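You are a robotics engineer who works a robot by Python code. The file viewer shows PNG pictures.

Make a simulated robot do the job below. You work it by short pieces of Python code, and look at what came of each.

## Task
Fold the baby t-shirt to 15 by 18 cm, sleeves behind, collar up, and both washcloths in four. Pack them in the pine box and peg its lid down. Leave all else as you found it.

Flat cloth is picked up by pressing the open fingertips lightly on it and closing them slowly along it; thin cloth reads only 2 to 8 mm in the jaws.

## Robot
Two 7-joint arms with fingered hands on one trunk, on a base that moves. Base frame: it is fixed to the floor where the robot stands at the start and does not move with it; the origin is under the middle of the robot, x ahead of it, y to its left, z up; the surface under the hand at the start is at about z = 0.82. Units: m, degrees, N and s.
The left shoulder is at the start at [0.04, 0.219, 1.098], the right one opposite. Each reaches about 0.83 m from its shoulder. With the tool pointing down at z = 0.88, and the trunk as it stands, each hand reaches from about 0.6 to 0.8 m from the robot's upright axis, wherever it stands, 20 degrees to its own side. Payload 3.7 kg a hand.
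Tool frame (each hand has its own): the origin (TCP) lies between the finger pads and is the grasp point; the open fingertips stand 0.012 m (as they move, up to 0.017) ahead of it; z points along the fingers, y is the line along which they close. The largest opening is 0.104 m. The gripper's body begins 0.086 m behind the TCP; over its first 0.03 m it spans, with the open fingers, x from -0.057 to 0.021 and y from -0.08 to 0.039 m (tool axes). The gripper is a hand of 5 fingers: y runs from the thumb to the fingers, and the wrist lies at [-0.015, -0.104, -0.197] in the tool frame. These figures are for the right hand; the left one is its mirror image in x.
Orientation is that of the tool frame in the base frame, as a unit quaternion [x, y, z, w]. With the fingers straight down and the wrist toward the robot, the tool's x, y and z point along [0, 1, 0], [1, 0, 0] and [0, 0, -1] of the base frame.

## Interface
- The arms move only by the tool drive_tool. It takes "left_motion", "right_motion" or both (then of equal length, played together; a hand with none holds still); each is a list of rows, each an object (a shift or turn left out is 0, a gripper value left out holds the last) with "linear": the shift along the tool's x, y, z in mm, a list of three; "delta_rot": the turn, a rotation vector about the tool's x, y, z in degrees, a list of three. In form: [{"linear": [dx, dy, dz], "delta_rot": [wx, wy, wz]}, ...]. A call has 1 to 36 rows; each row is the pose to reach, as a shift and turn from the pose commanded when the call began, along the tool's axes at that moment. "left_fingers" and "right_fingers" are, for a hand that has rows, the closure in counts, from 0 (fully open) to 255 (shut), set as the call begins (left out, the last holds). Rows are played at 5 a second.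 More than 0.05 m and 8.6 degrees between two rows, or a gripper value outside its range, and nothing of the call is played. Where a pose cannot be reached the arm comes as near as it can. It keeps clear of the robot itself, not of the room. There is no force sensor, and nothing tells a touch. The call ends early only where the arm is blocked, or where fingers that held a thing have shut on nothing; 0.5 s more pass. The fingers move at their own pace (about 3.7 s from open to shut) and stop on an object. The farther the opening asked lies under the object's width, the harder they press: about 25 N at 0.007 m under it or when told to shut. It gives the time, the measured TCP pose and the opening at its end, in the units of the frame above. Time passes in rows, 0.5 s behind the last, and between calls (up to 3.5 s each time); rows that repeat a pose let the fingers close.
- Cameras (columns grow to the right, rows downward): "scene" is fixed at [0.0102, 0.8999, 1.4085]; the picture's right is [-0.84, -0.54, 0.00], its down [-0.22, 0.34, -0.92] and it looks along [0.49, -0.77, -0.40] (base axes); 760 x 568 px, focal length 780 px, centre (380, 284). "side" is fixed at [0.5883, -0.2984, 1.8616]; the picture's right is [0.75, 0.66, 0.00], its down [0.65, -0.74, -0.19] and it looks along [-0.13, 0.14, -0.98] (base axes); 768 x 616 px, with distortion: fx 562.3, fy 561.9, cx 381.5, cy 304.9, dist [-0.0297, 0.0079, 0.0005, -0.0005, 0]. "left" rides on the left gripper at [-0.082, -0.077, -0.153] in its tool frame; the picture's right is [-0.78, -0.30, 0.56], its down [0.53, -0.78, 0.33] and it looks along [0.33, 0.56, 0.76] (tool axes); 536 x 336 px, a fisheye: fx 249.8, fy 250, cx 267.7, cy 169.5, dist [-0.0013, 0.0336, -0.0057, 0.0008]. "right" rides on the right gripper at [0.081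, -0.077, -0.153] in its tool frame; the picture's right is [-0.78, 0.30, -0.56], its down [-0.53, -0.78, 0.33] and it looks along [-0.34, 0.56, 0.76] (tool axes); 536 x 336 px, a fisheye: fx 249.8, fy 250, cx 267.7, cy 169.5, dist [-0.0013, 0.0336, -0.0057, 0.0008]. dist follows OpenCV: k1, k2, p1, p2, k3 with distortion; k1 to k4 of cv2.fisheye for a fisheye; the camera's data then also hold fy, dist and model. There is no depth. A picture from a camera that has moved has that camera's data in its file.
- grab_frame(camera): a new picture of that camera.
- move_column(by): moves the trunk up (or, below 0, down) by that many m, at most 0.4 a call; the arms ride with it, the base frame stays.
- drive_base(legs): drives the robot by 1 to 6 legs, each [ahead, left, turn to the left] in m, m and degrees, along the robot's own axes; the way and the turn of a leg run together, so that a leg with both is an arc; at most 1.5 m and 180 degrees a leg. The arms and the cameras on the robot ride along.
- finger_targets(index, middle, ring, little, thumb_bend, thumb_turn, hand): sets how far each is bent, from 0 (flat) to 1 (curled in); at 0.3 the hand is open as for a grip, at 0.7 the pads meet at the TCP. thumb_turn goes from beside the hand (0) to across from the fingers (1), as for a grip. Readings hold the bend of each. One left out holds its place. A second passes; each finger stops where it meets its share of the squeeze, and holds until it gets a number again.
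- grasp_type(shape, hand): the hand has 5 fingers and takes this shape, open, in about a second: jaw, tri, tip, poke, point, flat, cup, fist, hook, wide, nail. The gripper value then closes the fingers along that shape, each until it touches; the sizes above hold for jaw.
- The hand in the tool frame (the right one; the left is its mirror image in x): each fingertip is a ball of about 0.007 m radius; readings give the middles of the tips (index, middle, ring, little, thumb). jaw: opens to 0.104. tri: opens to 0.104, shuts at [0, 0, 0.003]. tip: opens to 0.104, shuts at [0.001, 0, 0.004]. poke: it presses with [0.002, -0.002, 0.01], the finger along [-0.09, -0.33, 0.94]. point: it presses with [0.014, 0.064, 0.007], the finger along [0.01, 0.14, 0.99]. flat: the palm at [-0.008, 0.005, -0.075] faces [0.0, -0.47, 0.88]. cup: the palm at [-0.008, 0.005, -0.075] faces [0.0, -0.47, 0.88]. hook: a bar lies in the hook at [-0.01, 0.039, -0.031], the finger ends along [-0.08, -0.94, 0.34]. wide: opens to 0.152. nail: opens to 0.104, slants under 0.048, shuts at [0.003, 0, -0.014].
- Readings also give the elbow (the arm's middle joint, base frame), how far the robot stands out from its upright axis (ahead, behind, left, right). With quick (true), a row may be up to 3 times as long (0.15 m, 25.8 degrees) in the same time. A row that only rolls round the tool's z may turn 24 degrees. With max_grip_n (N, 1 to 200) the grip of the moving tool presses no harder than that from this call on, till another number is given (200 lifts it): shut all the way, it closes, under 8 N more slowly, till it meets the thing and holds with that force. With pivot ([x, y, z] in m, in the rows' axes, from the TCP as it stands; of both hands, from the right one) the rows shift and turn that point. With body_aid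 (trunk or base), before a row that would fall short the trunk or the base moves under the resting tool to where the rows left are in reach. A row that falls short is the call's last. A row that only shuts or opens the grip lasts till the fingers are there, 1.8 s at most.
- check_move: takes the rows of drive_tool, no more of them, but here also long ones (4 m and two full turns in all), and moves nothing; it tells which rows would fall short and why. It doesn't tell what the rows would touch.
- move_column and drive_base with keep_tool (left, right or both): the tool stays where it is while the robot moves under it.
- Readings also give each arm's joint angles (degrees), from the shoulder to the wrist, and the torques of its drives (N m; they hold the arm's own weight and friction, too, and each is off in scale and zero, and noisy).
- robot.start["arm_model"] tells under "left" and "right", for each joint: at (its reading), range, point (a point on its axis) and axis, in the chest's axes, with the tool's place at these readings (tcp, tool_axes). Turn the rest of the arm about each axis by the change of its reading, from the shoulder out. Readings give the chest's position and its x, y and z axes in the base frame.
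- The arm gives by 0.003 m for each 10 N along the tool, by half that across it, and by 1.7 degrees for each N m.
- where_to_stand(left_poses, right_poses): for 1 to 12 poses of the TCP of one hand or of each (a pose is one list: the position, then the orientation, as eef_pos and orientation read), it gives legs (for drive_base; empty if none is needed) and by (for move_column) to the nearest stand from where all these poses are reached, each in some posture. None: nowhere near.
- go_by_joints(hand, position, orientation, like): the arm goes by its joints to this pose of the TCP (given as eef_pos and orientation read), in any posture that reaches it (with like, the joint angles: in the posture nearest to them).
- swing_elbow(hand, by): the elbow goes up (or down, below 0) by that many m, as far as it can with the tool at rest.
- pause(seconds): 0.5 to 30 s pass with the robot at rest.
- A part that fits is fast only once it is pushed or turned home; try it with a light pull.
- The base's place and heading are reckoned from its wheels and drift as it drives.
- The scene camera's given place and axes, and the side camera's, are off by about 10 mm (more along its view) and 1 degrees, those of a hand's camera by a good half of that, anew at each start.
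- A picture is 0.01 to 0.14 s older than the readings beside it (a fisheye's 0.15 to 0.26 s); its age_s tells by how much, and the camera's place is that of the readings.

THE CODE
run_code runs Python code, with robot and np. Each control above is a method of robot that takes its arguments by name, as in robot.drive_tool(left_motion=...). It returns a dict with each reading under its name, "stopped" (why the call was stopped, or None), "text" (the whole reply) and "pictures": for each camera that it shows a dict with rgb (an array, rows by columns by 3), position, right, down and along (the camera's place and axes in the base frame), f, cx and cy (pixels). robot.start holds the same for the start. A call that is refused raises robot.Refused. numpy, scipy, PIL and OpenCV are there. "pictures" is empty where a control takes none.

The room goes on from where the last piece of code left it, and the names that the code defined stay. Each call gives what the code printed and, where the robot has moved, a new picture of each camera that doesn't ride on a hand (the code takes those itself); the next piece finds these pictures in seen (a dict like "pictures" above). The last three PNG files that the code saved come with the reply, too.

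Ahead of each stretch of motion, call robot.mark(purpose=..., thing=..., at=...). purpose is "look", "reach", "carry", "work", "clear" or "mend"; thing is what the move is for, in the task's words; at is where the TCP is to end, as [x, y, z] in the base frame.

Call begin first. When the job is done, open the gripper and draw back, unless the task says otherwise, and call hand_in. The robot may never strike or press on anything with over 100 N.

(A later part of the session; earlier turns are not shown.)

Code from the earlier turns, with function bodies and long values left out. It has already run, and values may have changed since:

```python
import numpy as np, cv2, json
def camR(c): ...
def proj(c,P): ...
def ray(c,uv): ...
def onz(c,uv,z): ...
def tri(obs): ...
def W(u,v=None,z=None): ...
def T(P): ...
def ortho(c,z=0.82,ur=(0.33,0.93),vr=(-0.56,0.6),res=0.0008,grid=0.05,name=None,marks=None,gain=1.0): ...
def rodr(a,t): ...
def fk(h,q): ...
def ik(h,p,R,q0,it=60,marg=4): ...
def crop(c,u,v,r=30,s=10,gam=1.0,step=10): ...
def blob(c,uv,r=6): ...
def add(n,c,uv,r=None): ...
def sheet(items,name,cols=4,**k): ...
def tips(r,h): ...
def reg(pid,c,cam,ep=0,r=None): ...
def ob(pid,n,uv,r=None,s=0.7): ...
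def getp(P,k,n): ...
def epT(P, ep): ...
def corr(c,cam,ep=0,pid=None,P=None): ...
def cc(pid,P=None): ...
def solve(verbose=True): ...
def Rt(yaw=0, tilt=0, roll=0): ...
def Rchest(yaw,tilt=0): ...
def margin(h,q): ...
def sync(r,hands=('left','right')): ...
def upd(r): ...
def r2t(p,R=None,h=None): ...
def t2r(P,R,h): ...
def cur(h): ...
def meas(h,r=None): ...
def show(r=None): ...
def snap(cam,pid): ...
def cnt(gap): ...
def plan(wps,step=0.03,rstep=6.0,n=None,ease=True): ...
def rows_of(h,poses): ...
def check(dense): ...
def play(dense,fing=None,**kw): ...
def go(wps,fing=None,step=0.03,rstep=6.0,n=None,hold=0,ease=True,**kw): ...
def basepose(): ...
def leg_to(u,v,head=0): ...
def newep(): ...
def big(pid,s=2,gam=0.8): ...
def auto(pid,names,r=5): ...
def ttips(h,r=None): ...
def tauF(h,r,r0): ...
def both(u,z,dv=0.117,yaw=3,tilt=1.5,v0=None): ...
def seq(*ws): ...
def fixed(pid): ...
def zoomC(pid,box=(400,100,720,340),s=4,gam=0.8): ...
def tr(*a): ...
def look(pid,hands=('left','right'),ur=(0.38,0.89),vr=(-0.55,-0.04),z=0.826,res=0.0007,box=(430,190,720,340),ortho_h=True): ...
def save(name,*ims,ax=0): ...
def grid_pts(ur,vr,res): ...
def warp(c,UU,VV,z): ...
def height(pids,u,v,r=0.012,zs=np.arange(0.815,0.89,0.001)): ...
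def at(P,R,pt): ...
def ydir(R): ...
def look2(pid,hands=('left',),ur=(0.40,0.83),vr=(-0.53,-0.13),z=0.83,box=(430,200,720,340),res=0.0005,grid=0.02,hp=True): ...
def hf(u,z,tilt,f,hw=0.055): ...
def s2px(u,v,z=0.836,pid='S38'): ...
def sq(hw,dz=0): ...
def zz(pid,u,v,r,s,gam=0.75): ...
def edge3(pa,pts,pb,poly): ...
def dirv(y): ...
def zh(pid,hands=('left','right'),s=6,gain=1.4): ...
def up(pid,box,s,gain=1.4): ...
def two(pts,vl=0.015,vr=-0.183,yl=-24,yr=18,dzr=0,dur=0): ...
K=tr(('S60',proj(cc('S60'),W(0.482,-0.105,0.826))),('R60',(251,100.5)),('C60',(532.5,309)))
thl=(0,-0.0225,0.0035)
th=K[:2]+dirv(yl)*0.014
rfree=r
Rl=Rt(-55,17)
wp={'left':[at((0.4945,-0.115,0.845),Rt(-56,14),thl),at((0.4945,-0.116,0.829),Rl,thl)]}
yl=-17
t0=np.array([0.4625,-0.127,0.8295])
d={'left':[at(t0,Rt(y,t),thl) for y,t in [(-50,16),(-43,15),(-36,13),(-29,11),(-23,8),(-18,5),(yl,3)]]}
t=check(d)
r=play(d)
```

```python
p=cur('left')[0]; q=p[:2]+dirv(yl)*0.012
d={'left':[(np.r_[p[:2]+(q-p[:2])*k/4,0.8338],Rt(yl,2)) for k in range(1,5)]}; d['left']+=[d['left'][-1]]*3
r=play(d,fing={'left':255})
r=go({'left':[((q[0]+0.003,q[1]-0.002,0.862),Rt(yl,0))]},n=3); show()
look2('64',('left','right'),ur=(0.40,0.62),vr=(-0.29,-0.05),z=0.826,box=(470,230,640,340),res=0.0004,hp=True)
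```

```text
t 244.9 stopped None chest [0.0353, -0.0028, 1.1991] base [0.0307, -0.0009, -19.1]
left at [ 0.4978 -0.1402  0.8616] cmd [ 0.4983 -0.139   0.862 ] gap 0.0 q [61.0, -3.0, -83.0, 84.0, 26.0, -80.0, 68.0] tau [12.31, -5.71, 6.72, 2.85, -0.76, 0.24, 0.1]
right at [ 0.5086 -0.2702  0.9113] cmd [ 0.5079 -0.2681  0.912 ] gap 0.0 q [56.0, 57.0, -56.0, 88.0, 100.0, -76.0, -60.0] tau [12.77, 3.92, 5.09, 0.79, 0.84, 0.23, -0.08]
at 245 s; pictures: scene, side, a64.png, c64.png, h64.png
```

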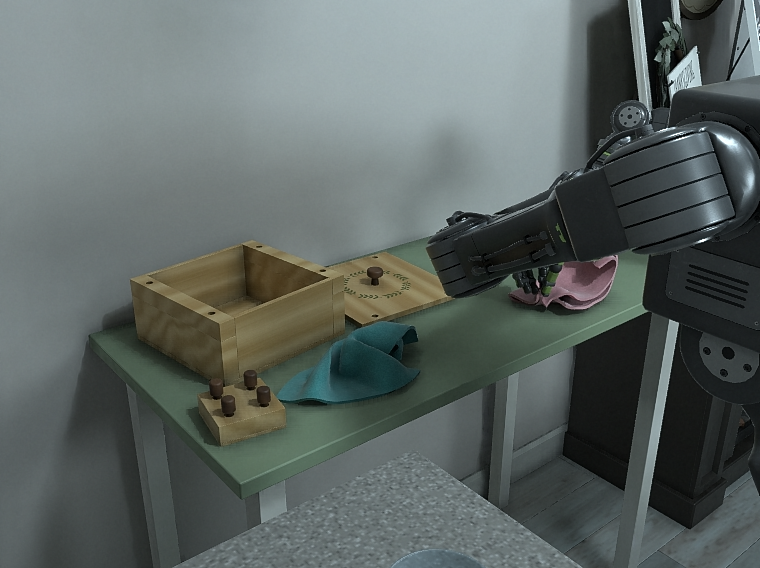

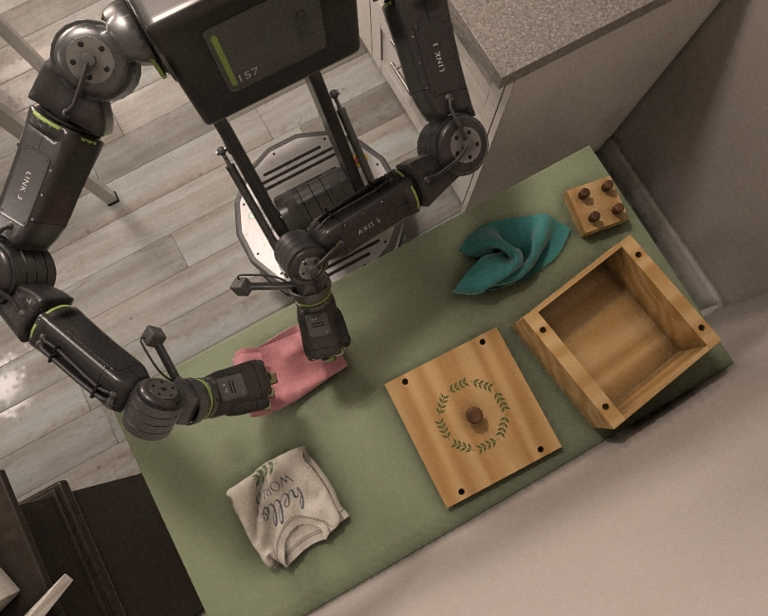

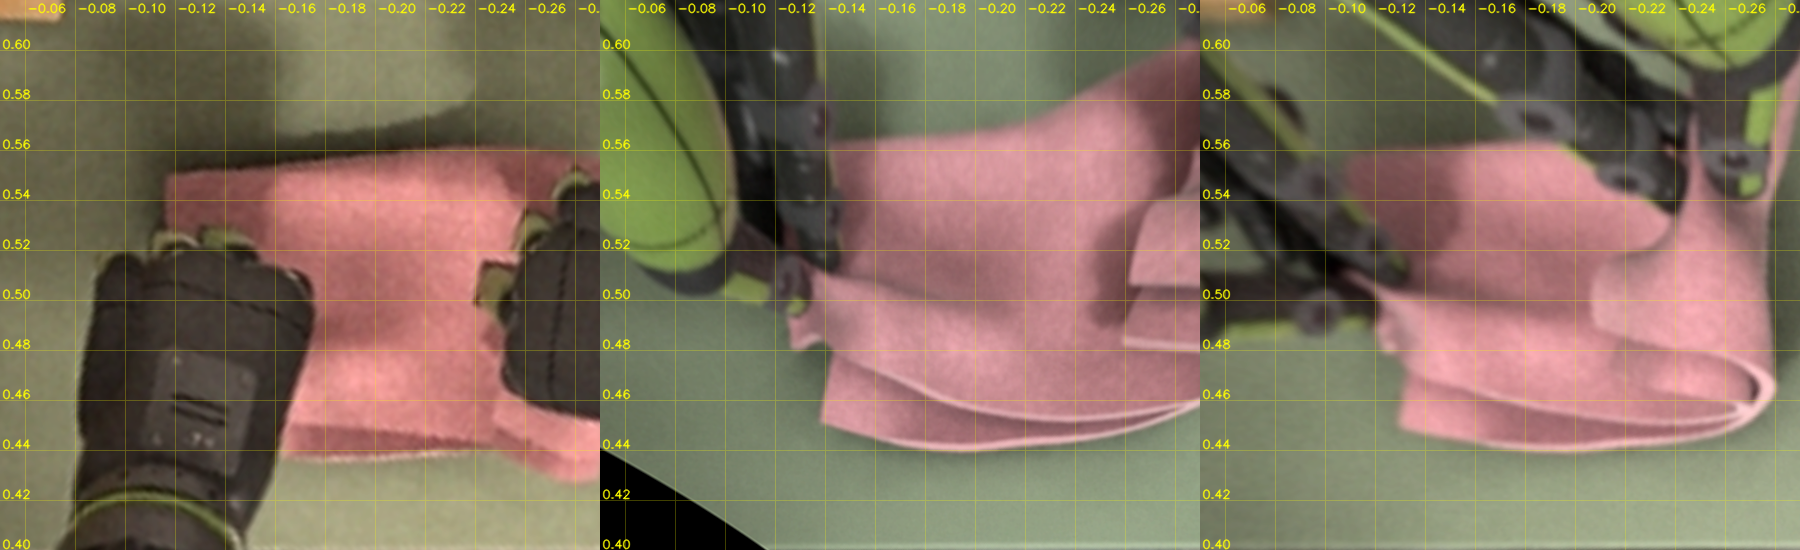

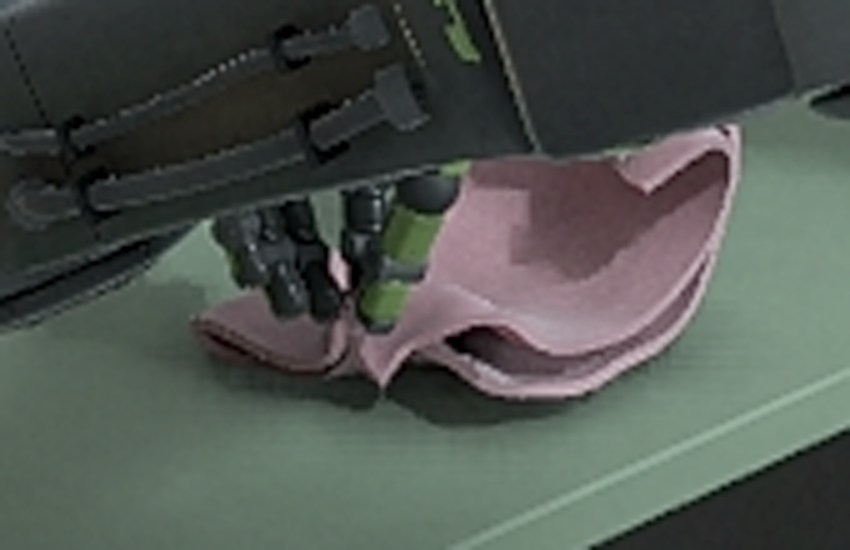

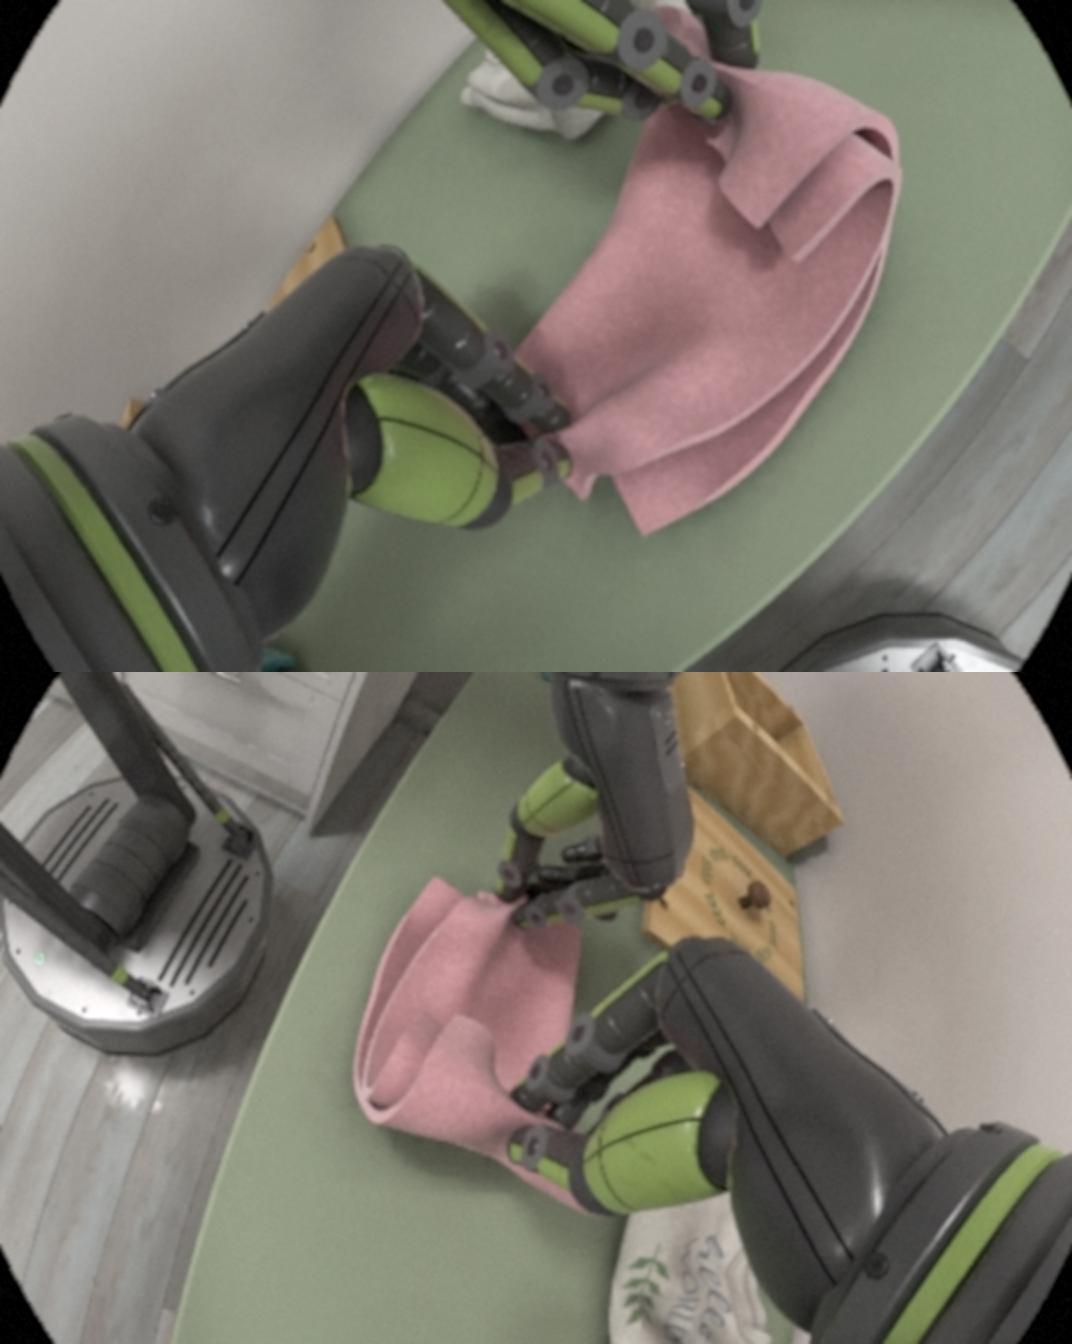

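```python
r=go({'left':[((q[0],q[1],0.8375),Rt(yl,2))]},n=3)
p2=q-dirv(yl)*0.013
d={'left':[(np.r_[q+(p2-q)*k/5,0.8365],Rt(yl,3)) for k in range(1,6)]}; d['left']+=[d['left'][-1]]
d['left']+=[(np.r_[p2+[0,0.004],0.846],Rt(yl,3)),(np.r_[p2+[0.002,0.016],0.858],Rt(yl+3,3))]
r=play(d,fing={'left':cnt(0.03)}); show()
look2('65',('left','right'),ur=(0.40,0.62),vr=(-0.29,-0.05),z=0.826,box=(470,230,640,340),res=0.0004,hp=True)
```

```text
t 248.0 stopped None chest [0.0355, -0.0024, 1.1979] base [0.0308, -0.0009, -19.1]
left at [ 0.4848 -0.118   0.8582] cmd [ 0.4849 -0.1172  0.858 ] gap 0.0223 q [61.0, 1.0, -87.0, 92.0, 22.0, -83.0, 77.0] tau [12.85, -5.19, 6.68, 2.52, -0.72, 0.16, 0.08]
right at [ 0.5085 -0.2698  0.9115] cmd [ 0.5079 -0.2681  0.912 ] gap 0.0 q [56.0, 57.0, -56.0, 88.0, 100.0, -76.0, -60.0] tau [12.7, 4.87, 5.2, 0.98, 0.87, 0.25, -0.12]
at 248 s; pictures: scene, side, a65.png, c65.png, h65.png
```

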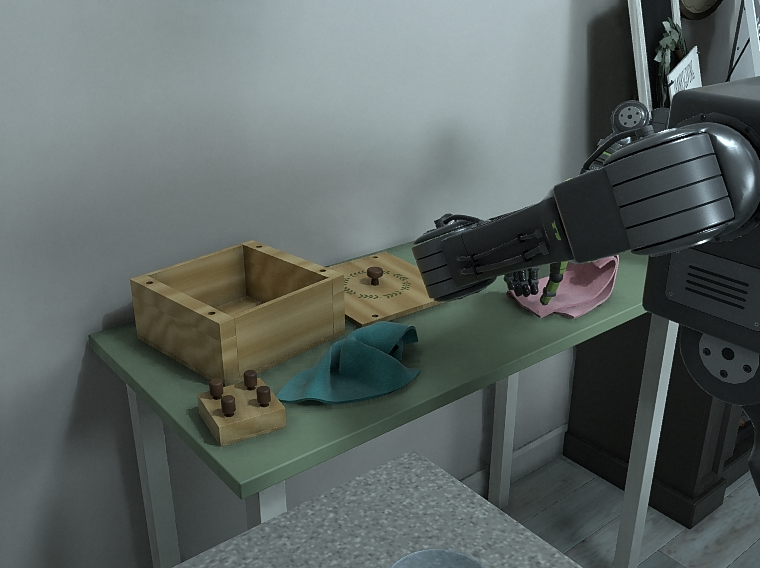

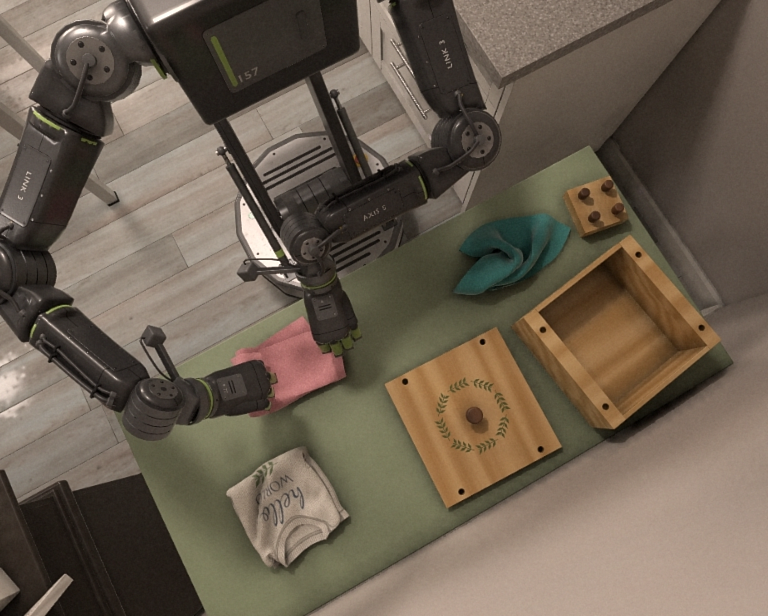

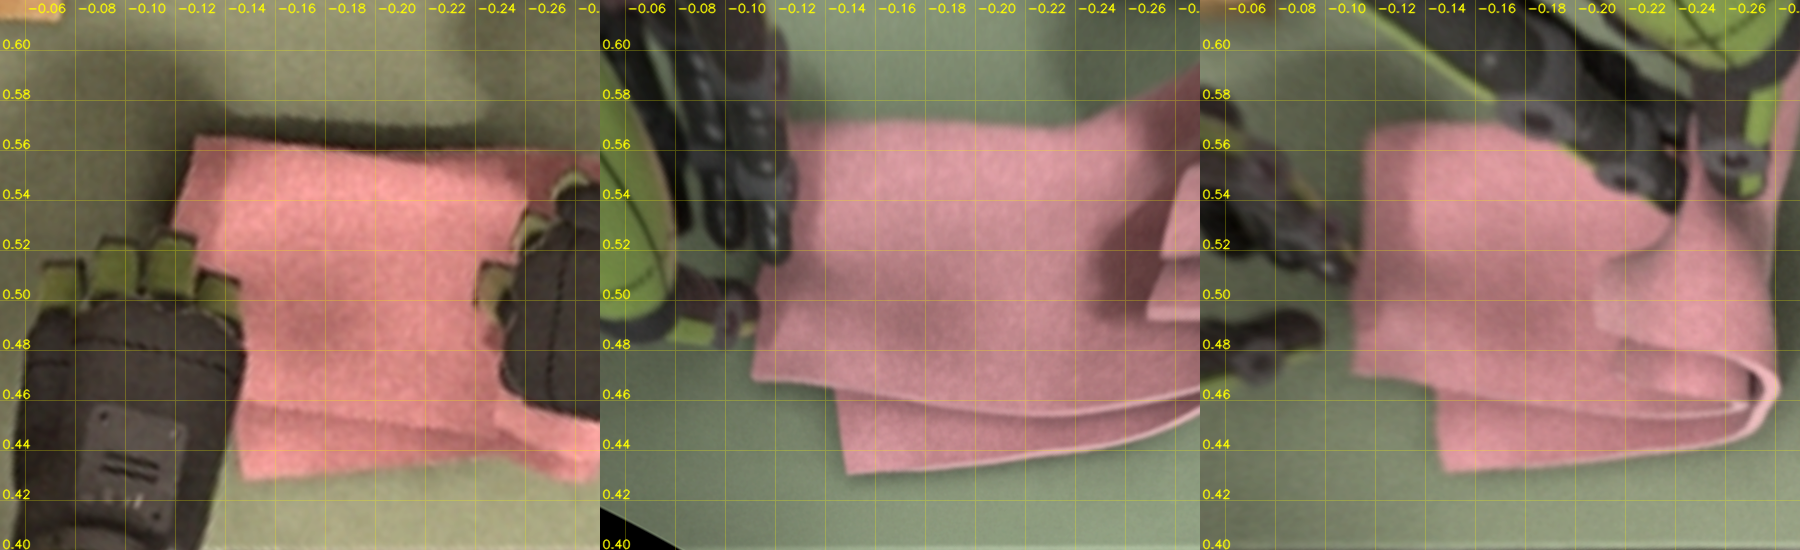

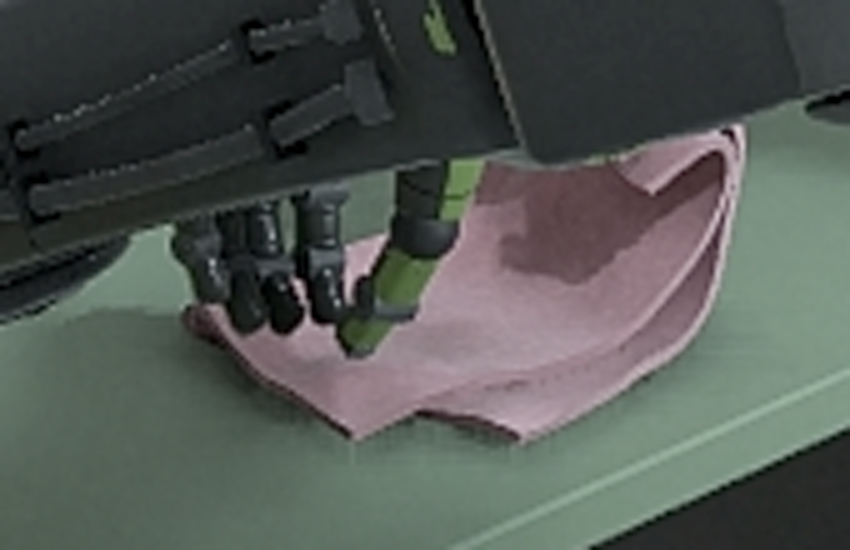

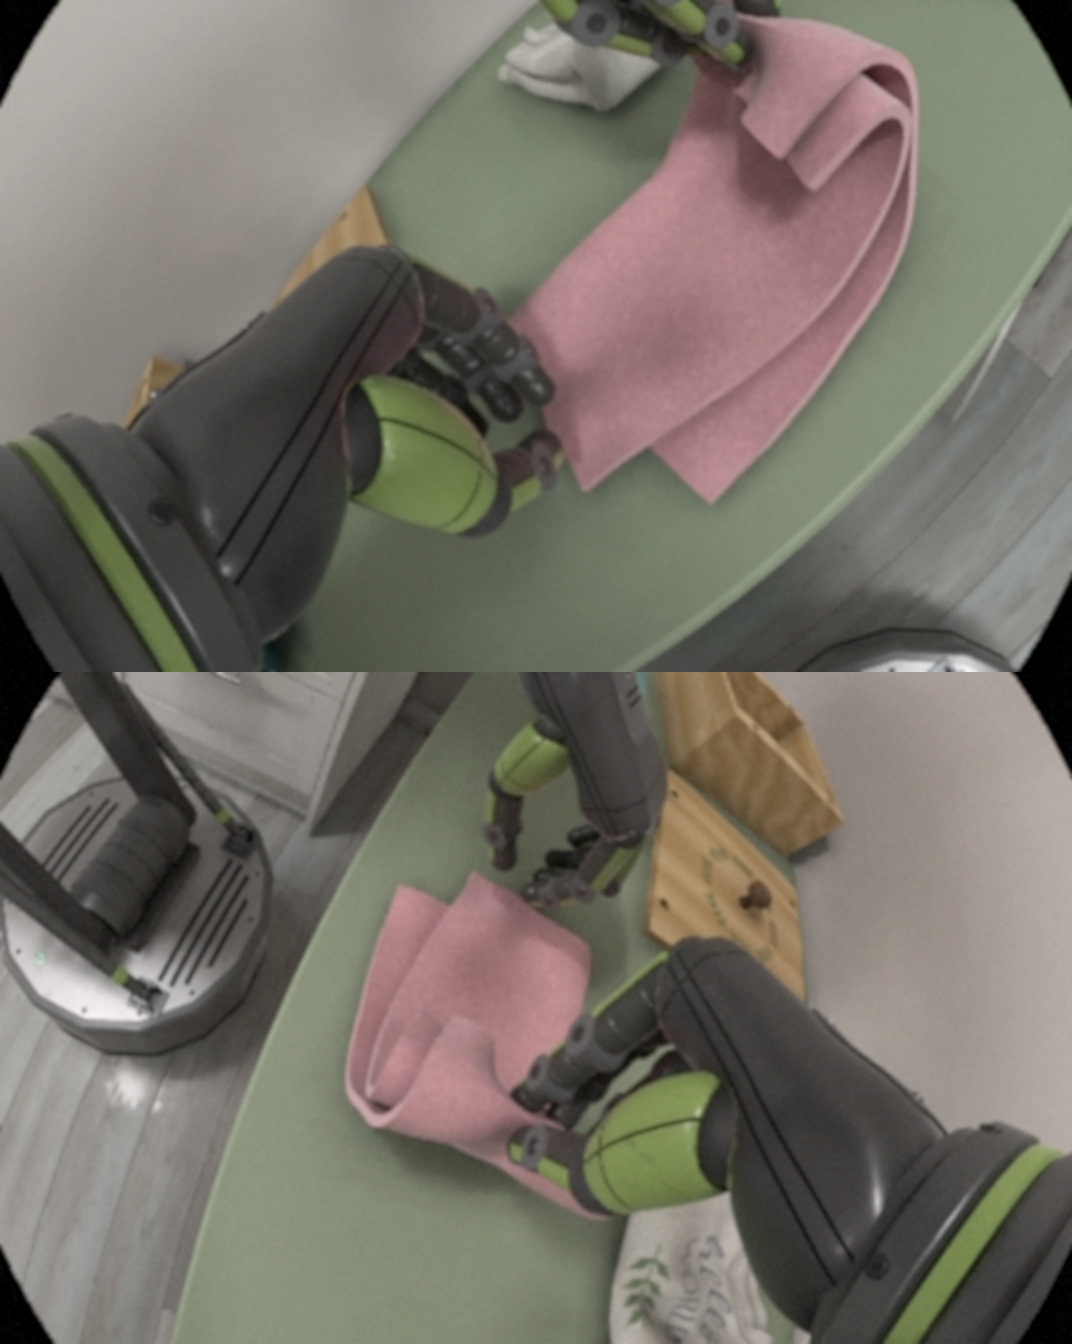

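```python
Rl=Rt(-25,20)
wp={'left':[at((0.442,-0.15,0.848),Rt(-22,15),thl),at((0.4385,-0.156,0.829),Rl,thl)]}
r=go(wp,step=0.016,rstep=6); print(ttips('left')[4])
wp={'right':[((0.502,-0.305,0.892),Rt(84,10)),((0.496,-0.335,0.868),Rt(86,22)),((0.493,-0.35,0.852),Rt(88,30))]}
d=plan(wp,0.014,6); t=check(d); print(len(d['right']),t[:100])
r=play(d); show()
look2('66',('left','right'),ur=(0.39,0.62),vr=(-0.40,-0.09),z=0.826,box=(490,220,660,330),res=0.0005,hp=True)
```

```text
[ 0.4381 -0.155   0.8312]
10 every row is in reach
right fingertips at the last pose, as now bent (base frame): [[0.346, -0.48, 0
t 252.7 stopped None chest [0.0348, -0.0025, 1.1975] base [0.0308, -0.0009, -19.1]
left at [ 0.4556 -0.166   0.8417] cmd [ 0.4566 -0.1644  0.84  ] gap 0.0306 q [57.0, -0.0, -98.0, 96.0, -0.0, -74.0, 84.0] tau [9.67, -4.62, 5.58, 2.44, -0.47, -0.14, 0.07]
right at [ 0.4939 -0.3517  0.851 ] cmd [ 0.493 -0.35   0.852] gap 0.0 q [45.0, 50.0, -44.0, 41.0, 129.0, -97.0, -110.0] tau [12.86, 8.06, 2.54, 0.73, 1.05, -0.45, -0.1]
at 253 s; pictures: scene, side, a66.png, c66.png, h66.png
```

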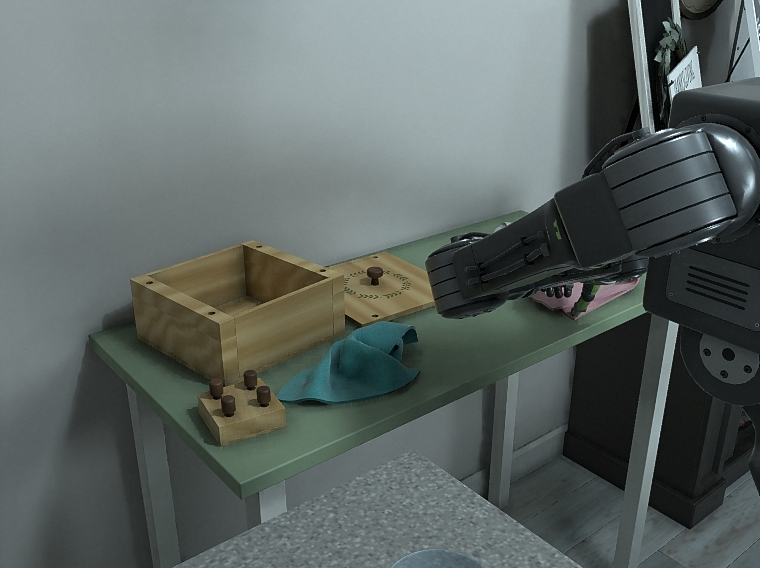

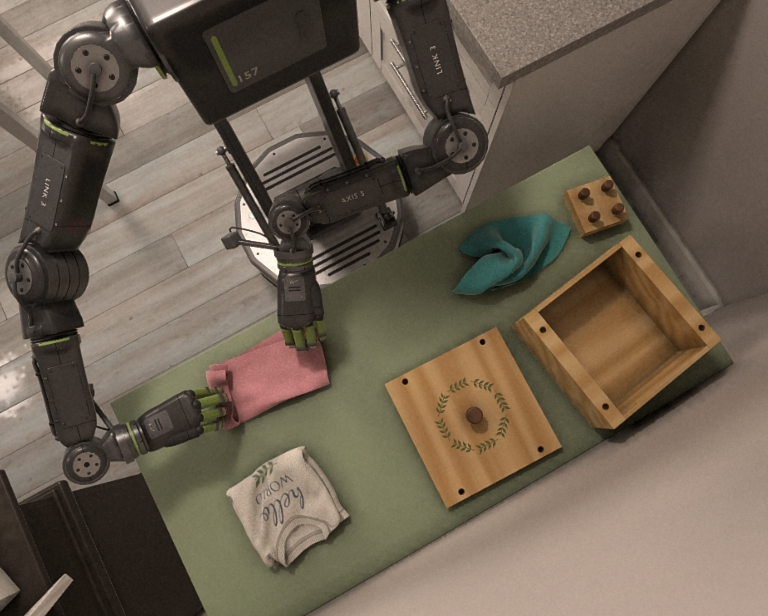

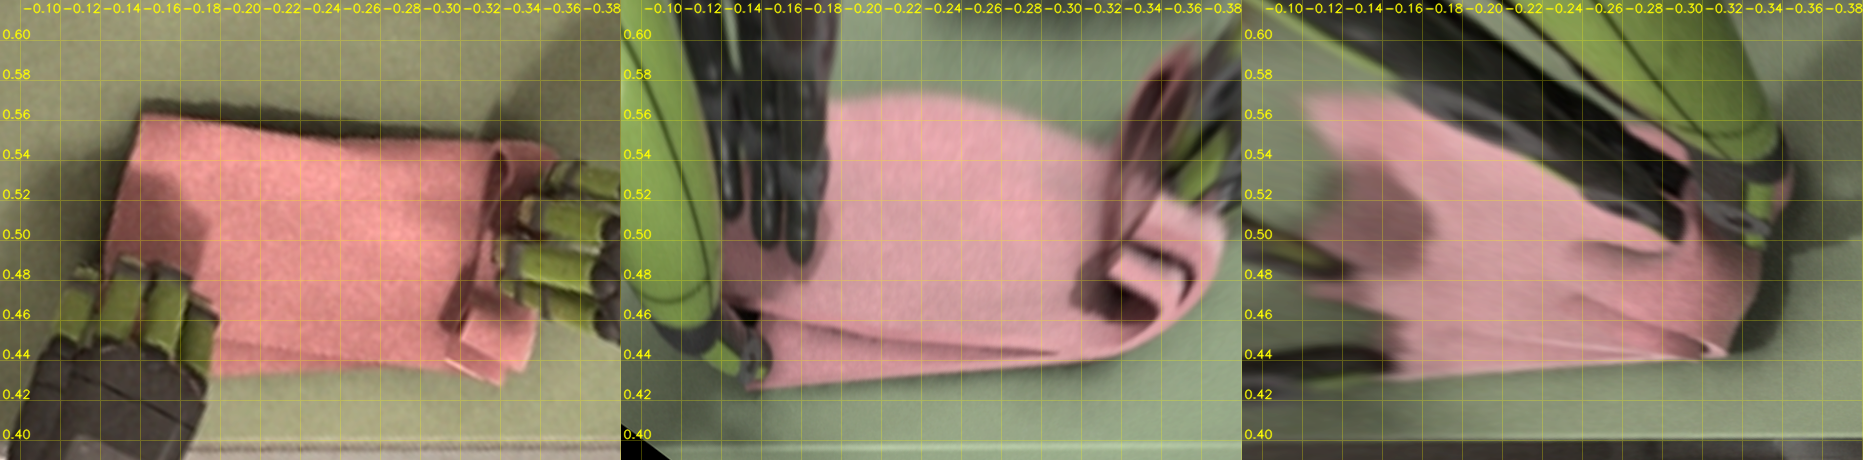

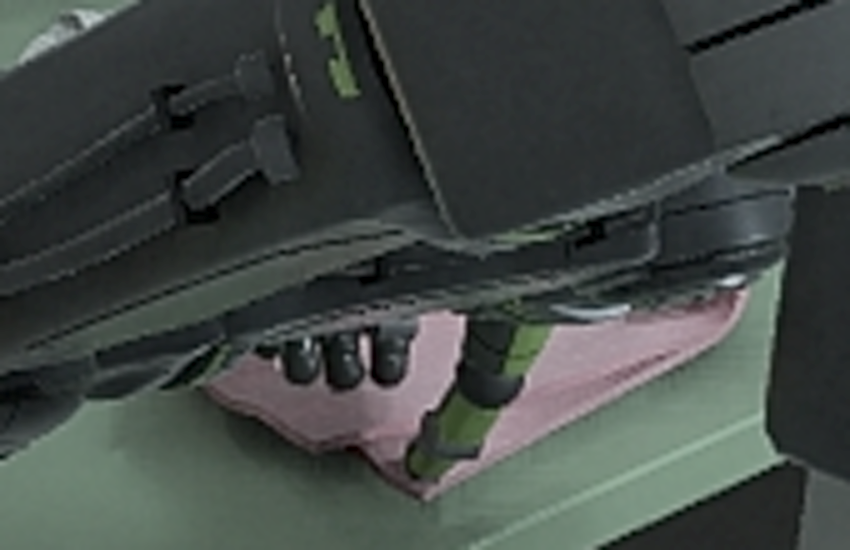

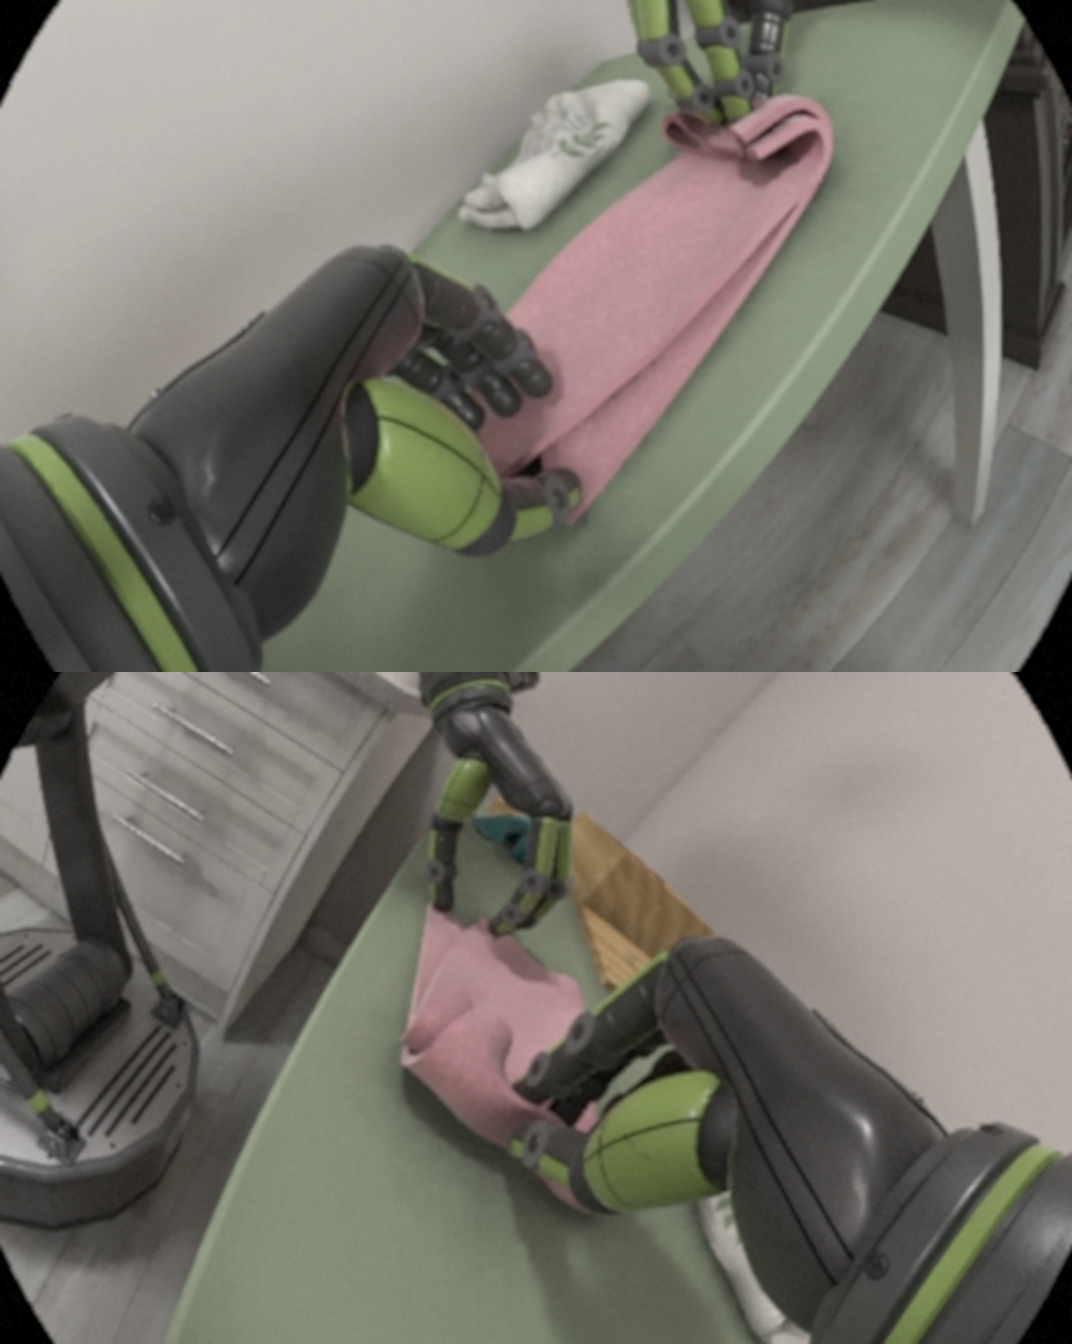

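```python
p=cur('right')[0]
d={'right':[(p+[0,0,-0.002],Rt(88,28))]*5}
d['right']+=[(np.array([0.493,v,z]),Rt(88,t)) for v,z,t in [(-0.355,0.85,24),(-0.365,0.85,19),(-0.378,0.85,14),(-0.392,0.85,9),(-0.406,0.851,5),(-0.42,0.855,2),(-0.425,0.87,0),(-0.42,0.895,0)]]
t=check(d); print(t[:100])
r=play(d,fing={'right':cnt(0.034)}); show()
look2('67',('left','right'),ur=(0.39,0.62),vr=(-0.42,-0.11),z=0.826,box=(490,220,660,330),res=0.0005,hp=True)
```

```text
every row is in reach
right fingertips at the last pose, as now bent (base frame): [[0.323, -0.546, 
t 256.0 stopped None chest [0.0345, -0.0023, 1.1978] base [0.0308, -0.0008, -19.1]
left at [ 0.4556 -0.1653  0.8418] cmd [ 0.4566 -0.1644  0.84  ] gap 0.0297 q [57.0, 0.0, -98.0, 96.0, -0.0, -74.0, 84.0] tau [9.72, -4.66, 5.48, 2.21, -0.53, 0.04, 0.11]
right at [ 0.4926 -0.4214  0.8943] cmd [ 0.493 -0.42   0.895] gap 0.0347 q [54.0, 62.0, -52.0, 63.0, 110.0, -89.0, -94.0] tau [12.39, 6.43, 4.59, 0.34, 1.12, -0.23, 0.0]
at 256 s; pictures: scene, side, a67.png, c67.png, h67.png
```

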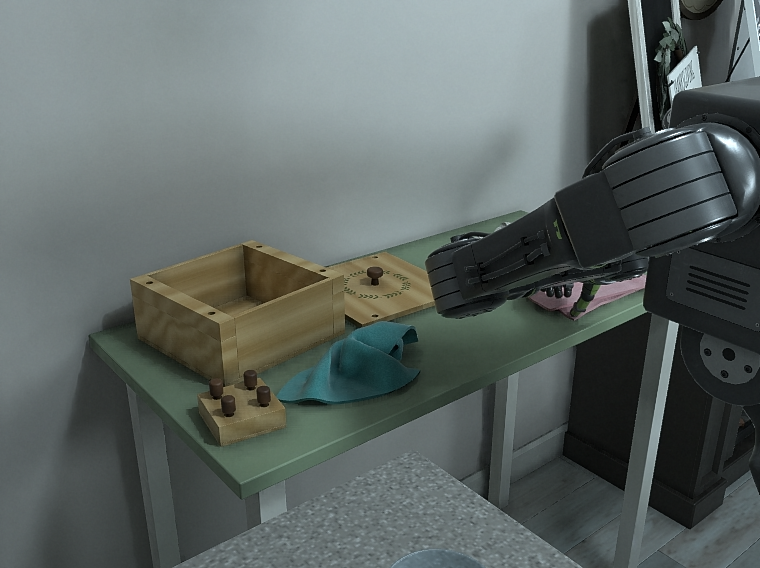

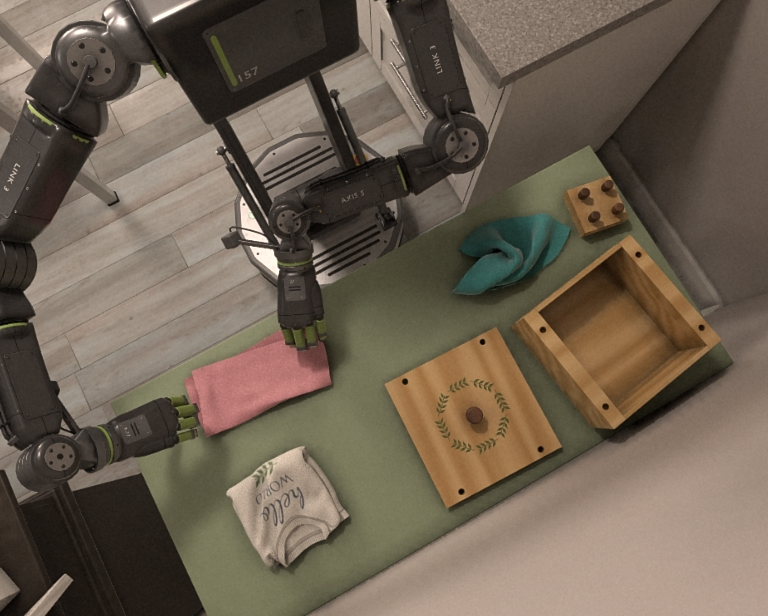

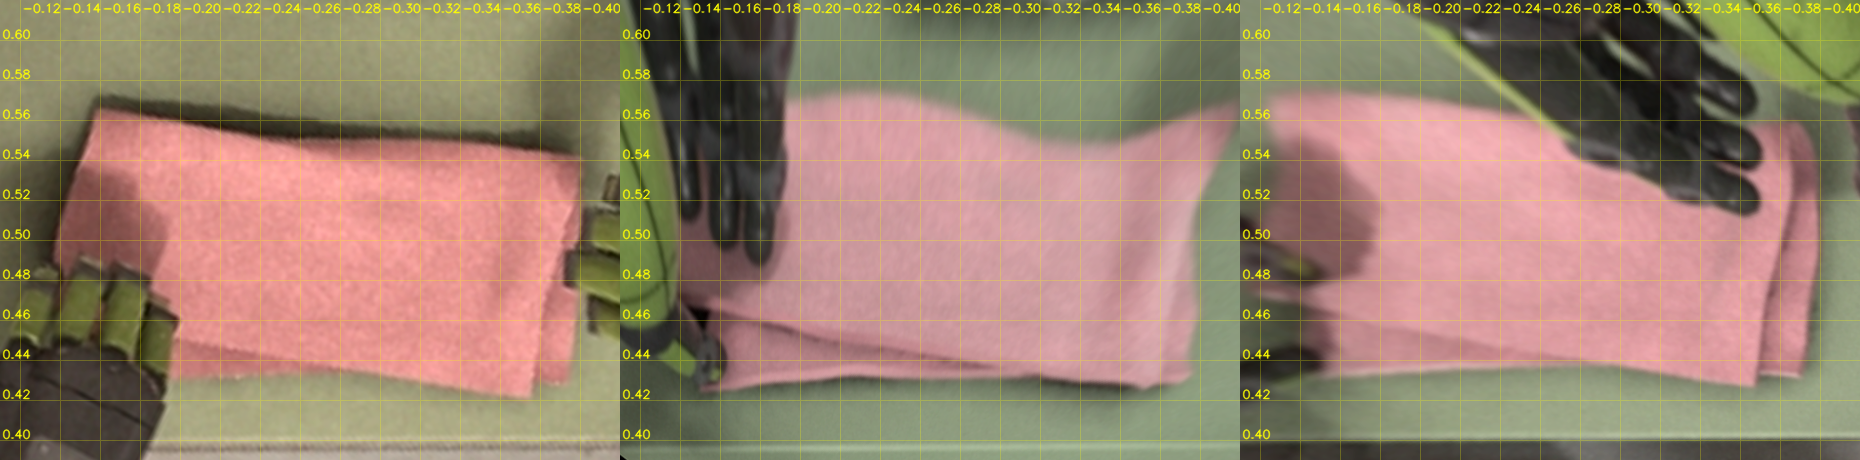

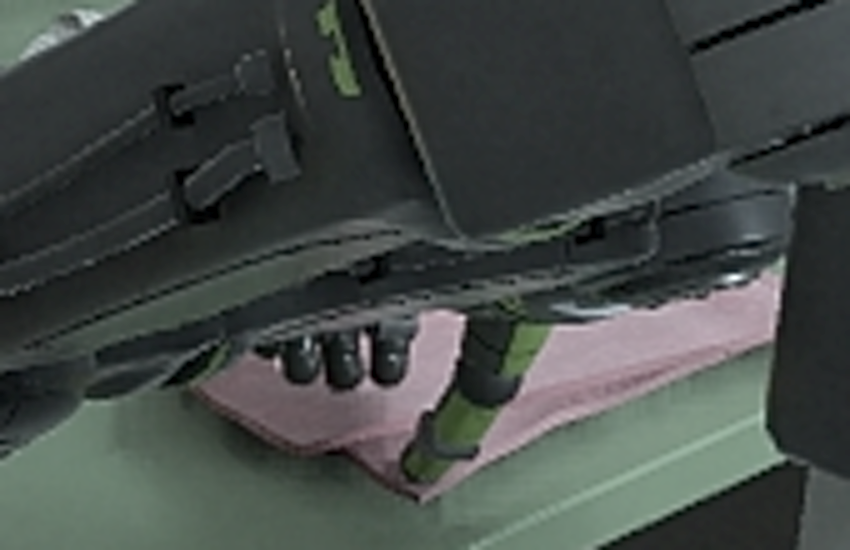

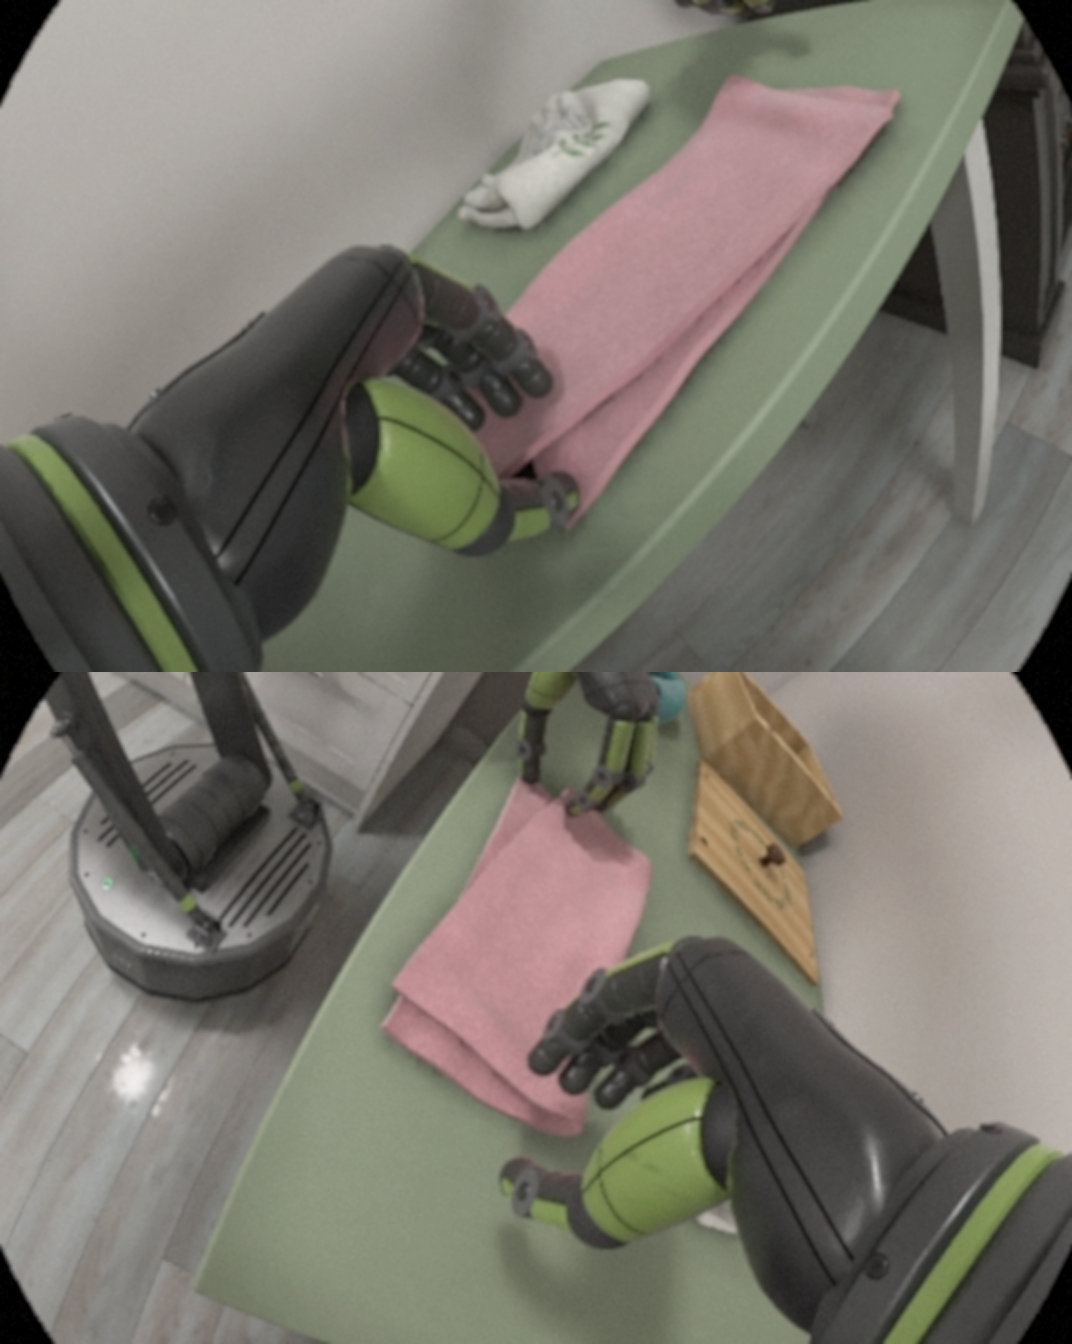

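```python
wp={'left':[at((0.442,-0.15,0.85),Rt(-22,16),thl),at((0.474,-0.126,0.862),Rt(-12,10),thl)],'right':[((0.49,-0.415,0.91),Rt(86,0)),((0.485,-0.40,0.92),Rt(84,0))]}
r=go(wp,step=0.016,rstep=6); show()
look2('68',('left',),ur=(0.40,0.60),vr=(-0.26,-0.07),z=0.824,box=(490,240,660,330),res=0.0003,hp=False,grid=0.01)
```

```text
t 258.4 stopped None chest [0.0347, -0.0031, 1.1976] base [0.0308, -0.0009, -19.1]
left at [ 0.4946 -0.1319  0.8693] cmd [ 0.4951 -0.1305  0.8694] gap 0.0315 q [61.0, -1.0, -89.0, 92.0, 14.0, -84.0, 81.0] tau [12.08, -5.11, 6.55, 2.82, -1.02, 0.14, 0.17]
right at [ 0.4856 -0.4015  0.9195] cmd [ 0.485 -0.4    0.92 ] gap 0.0347 q [52.0, 66.0, -50.0, 73.0, 112.0, -86.0, -84.0] tau [11.69, 6.37, 4.85, 0.9, 0.94, 0.0, 0.0]
at 258 s; pictures: scene, side, a68.png, c68.png
```

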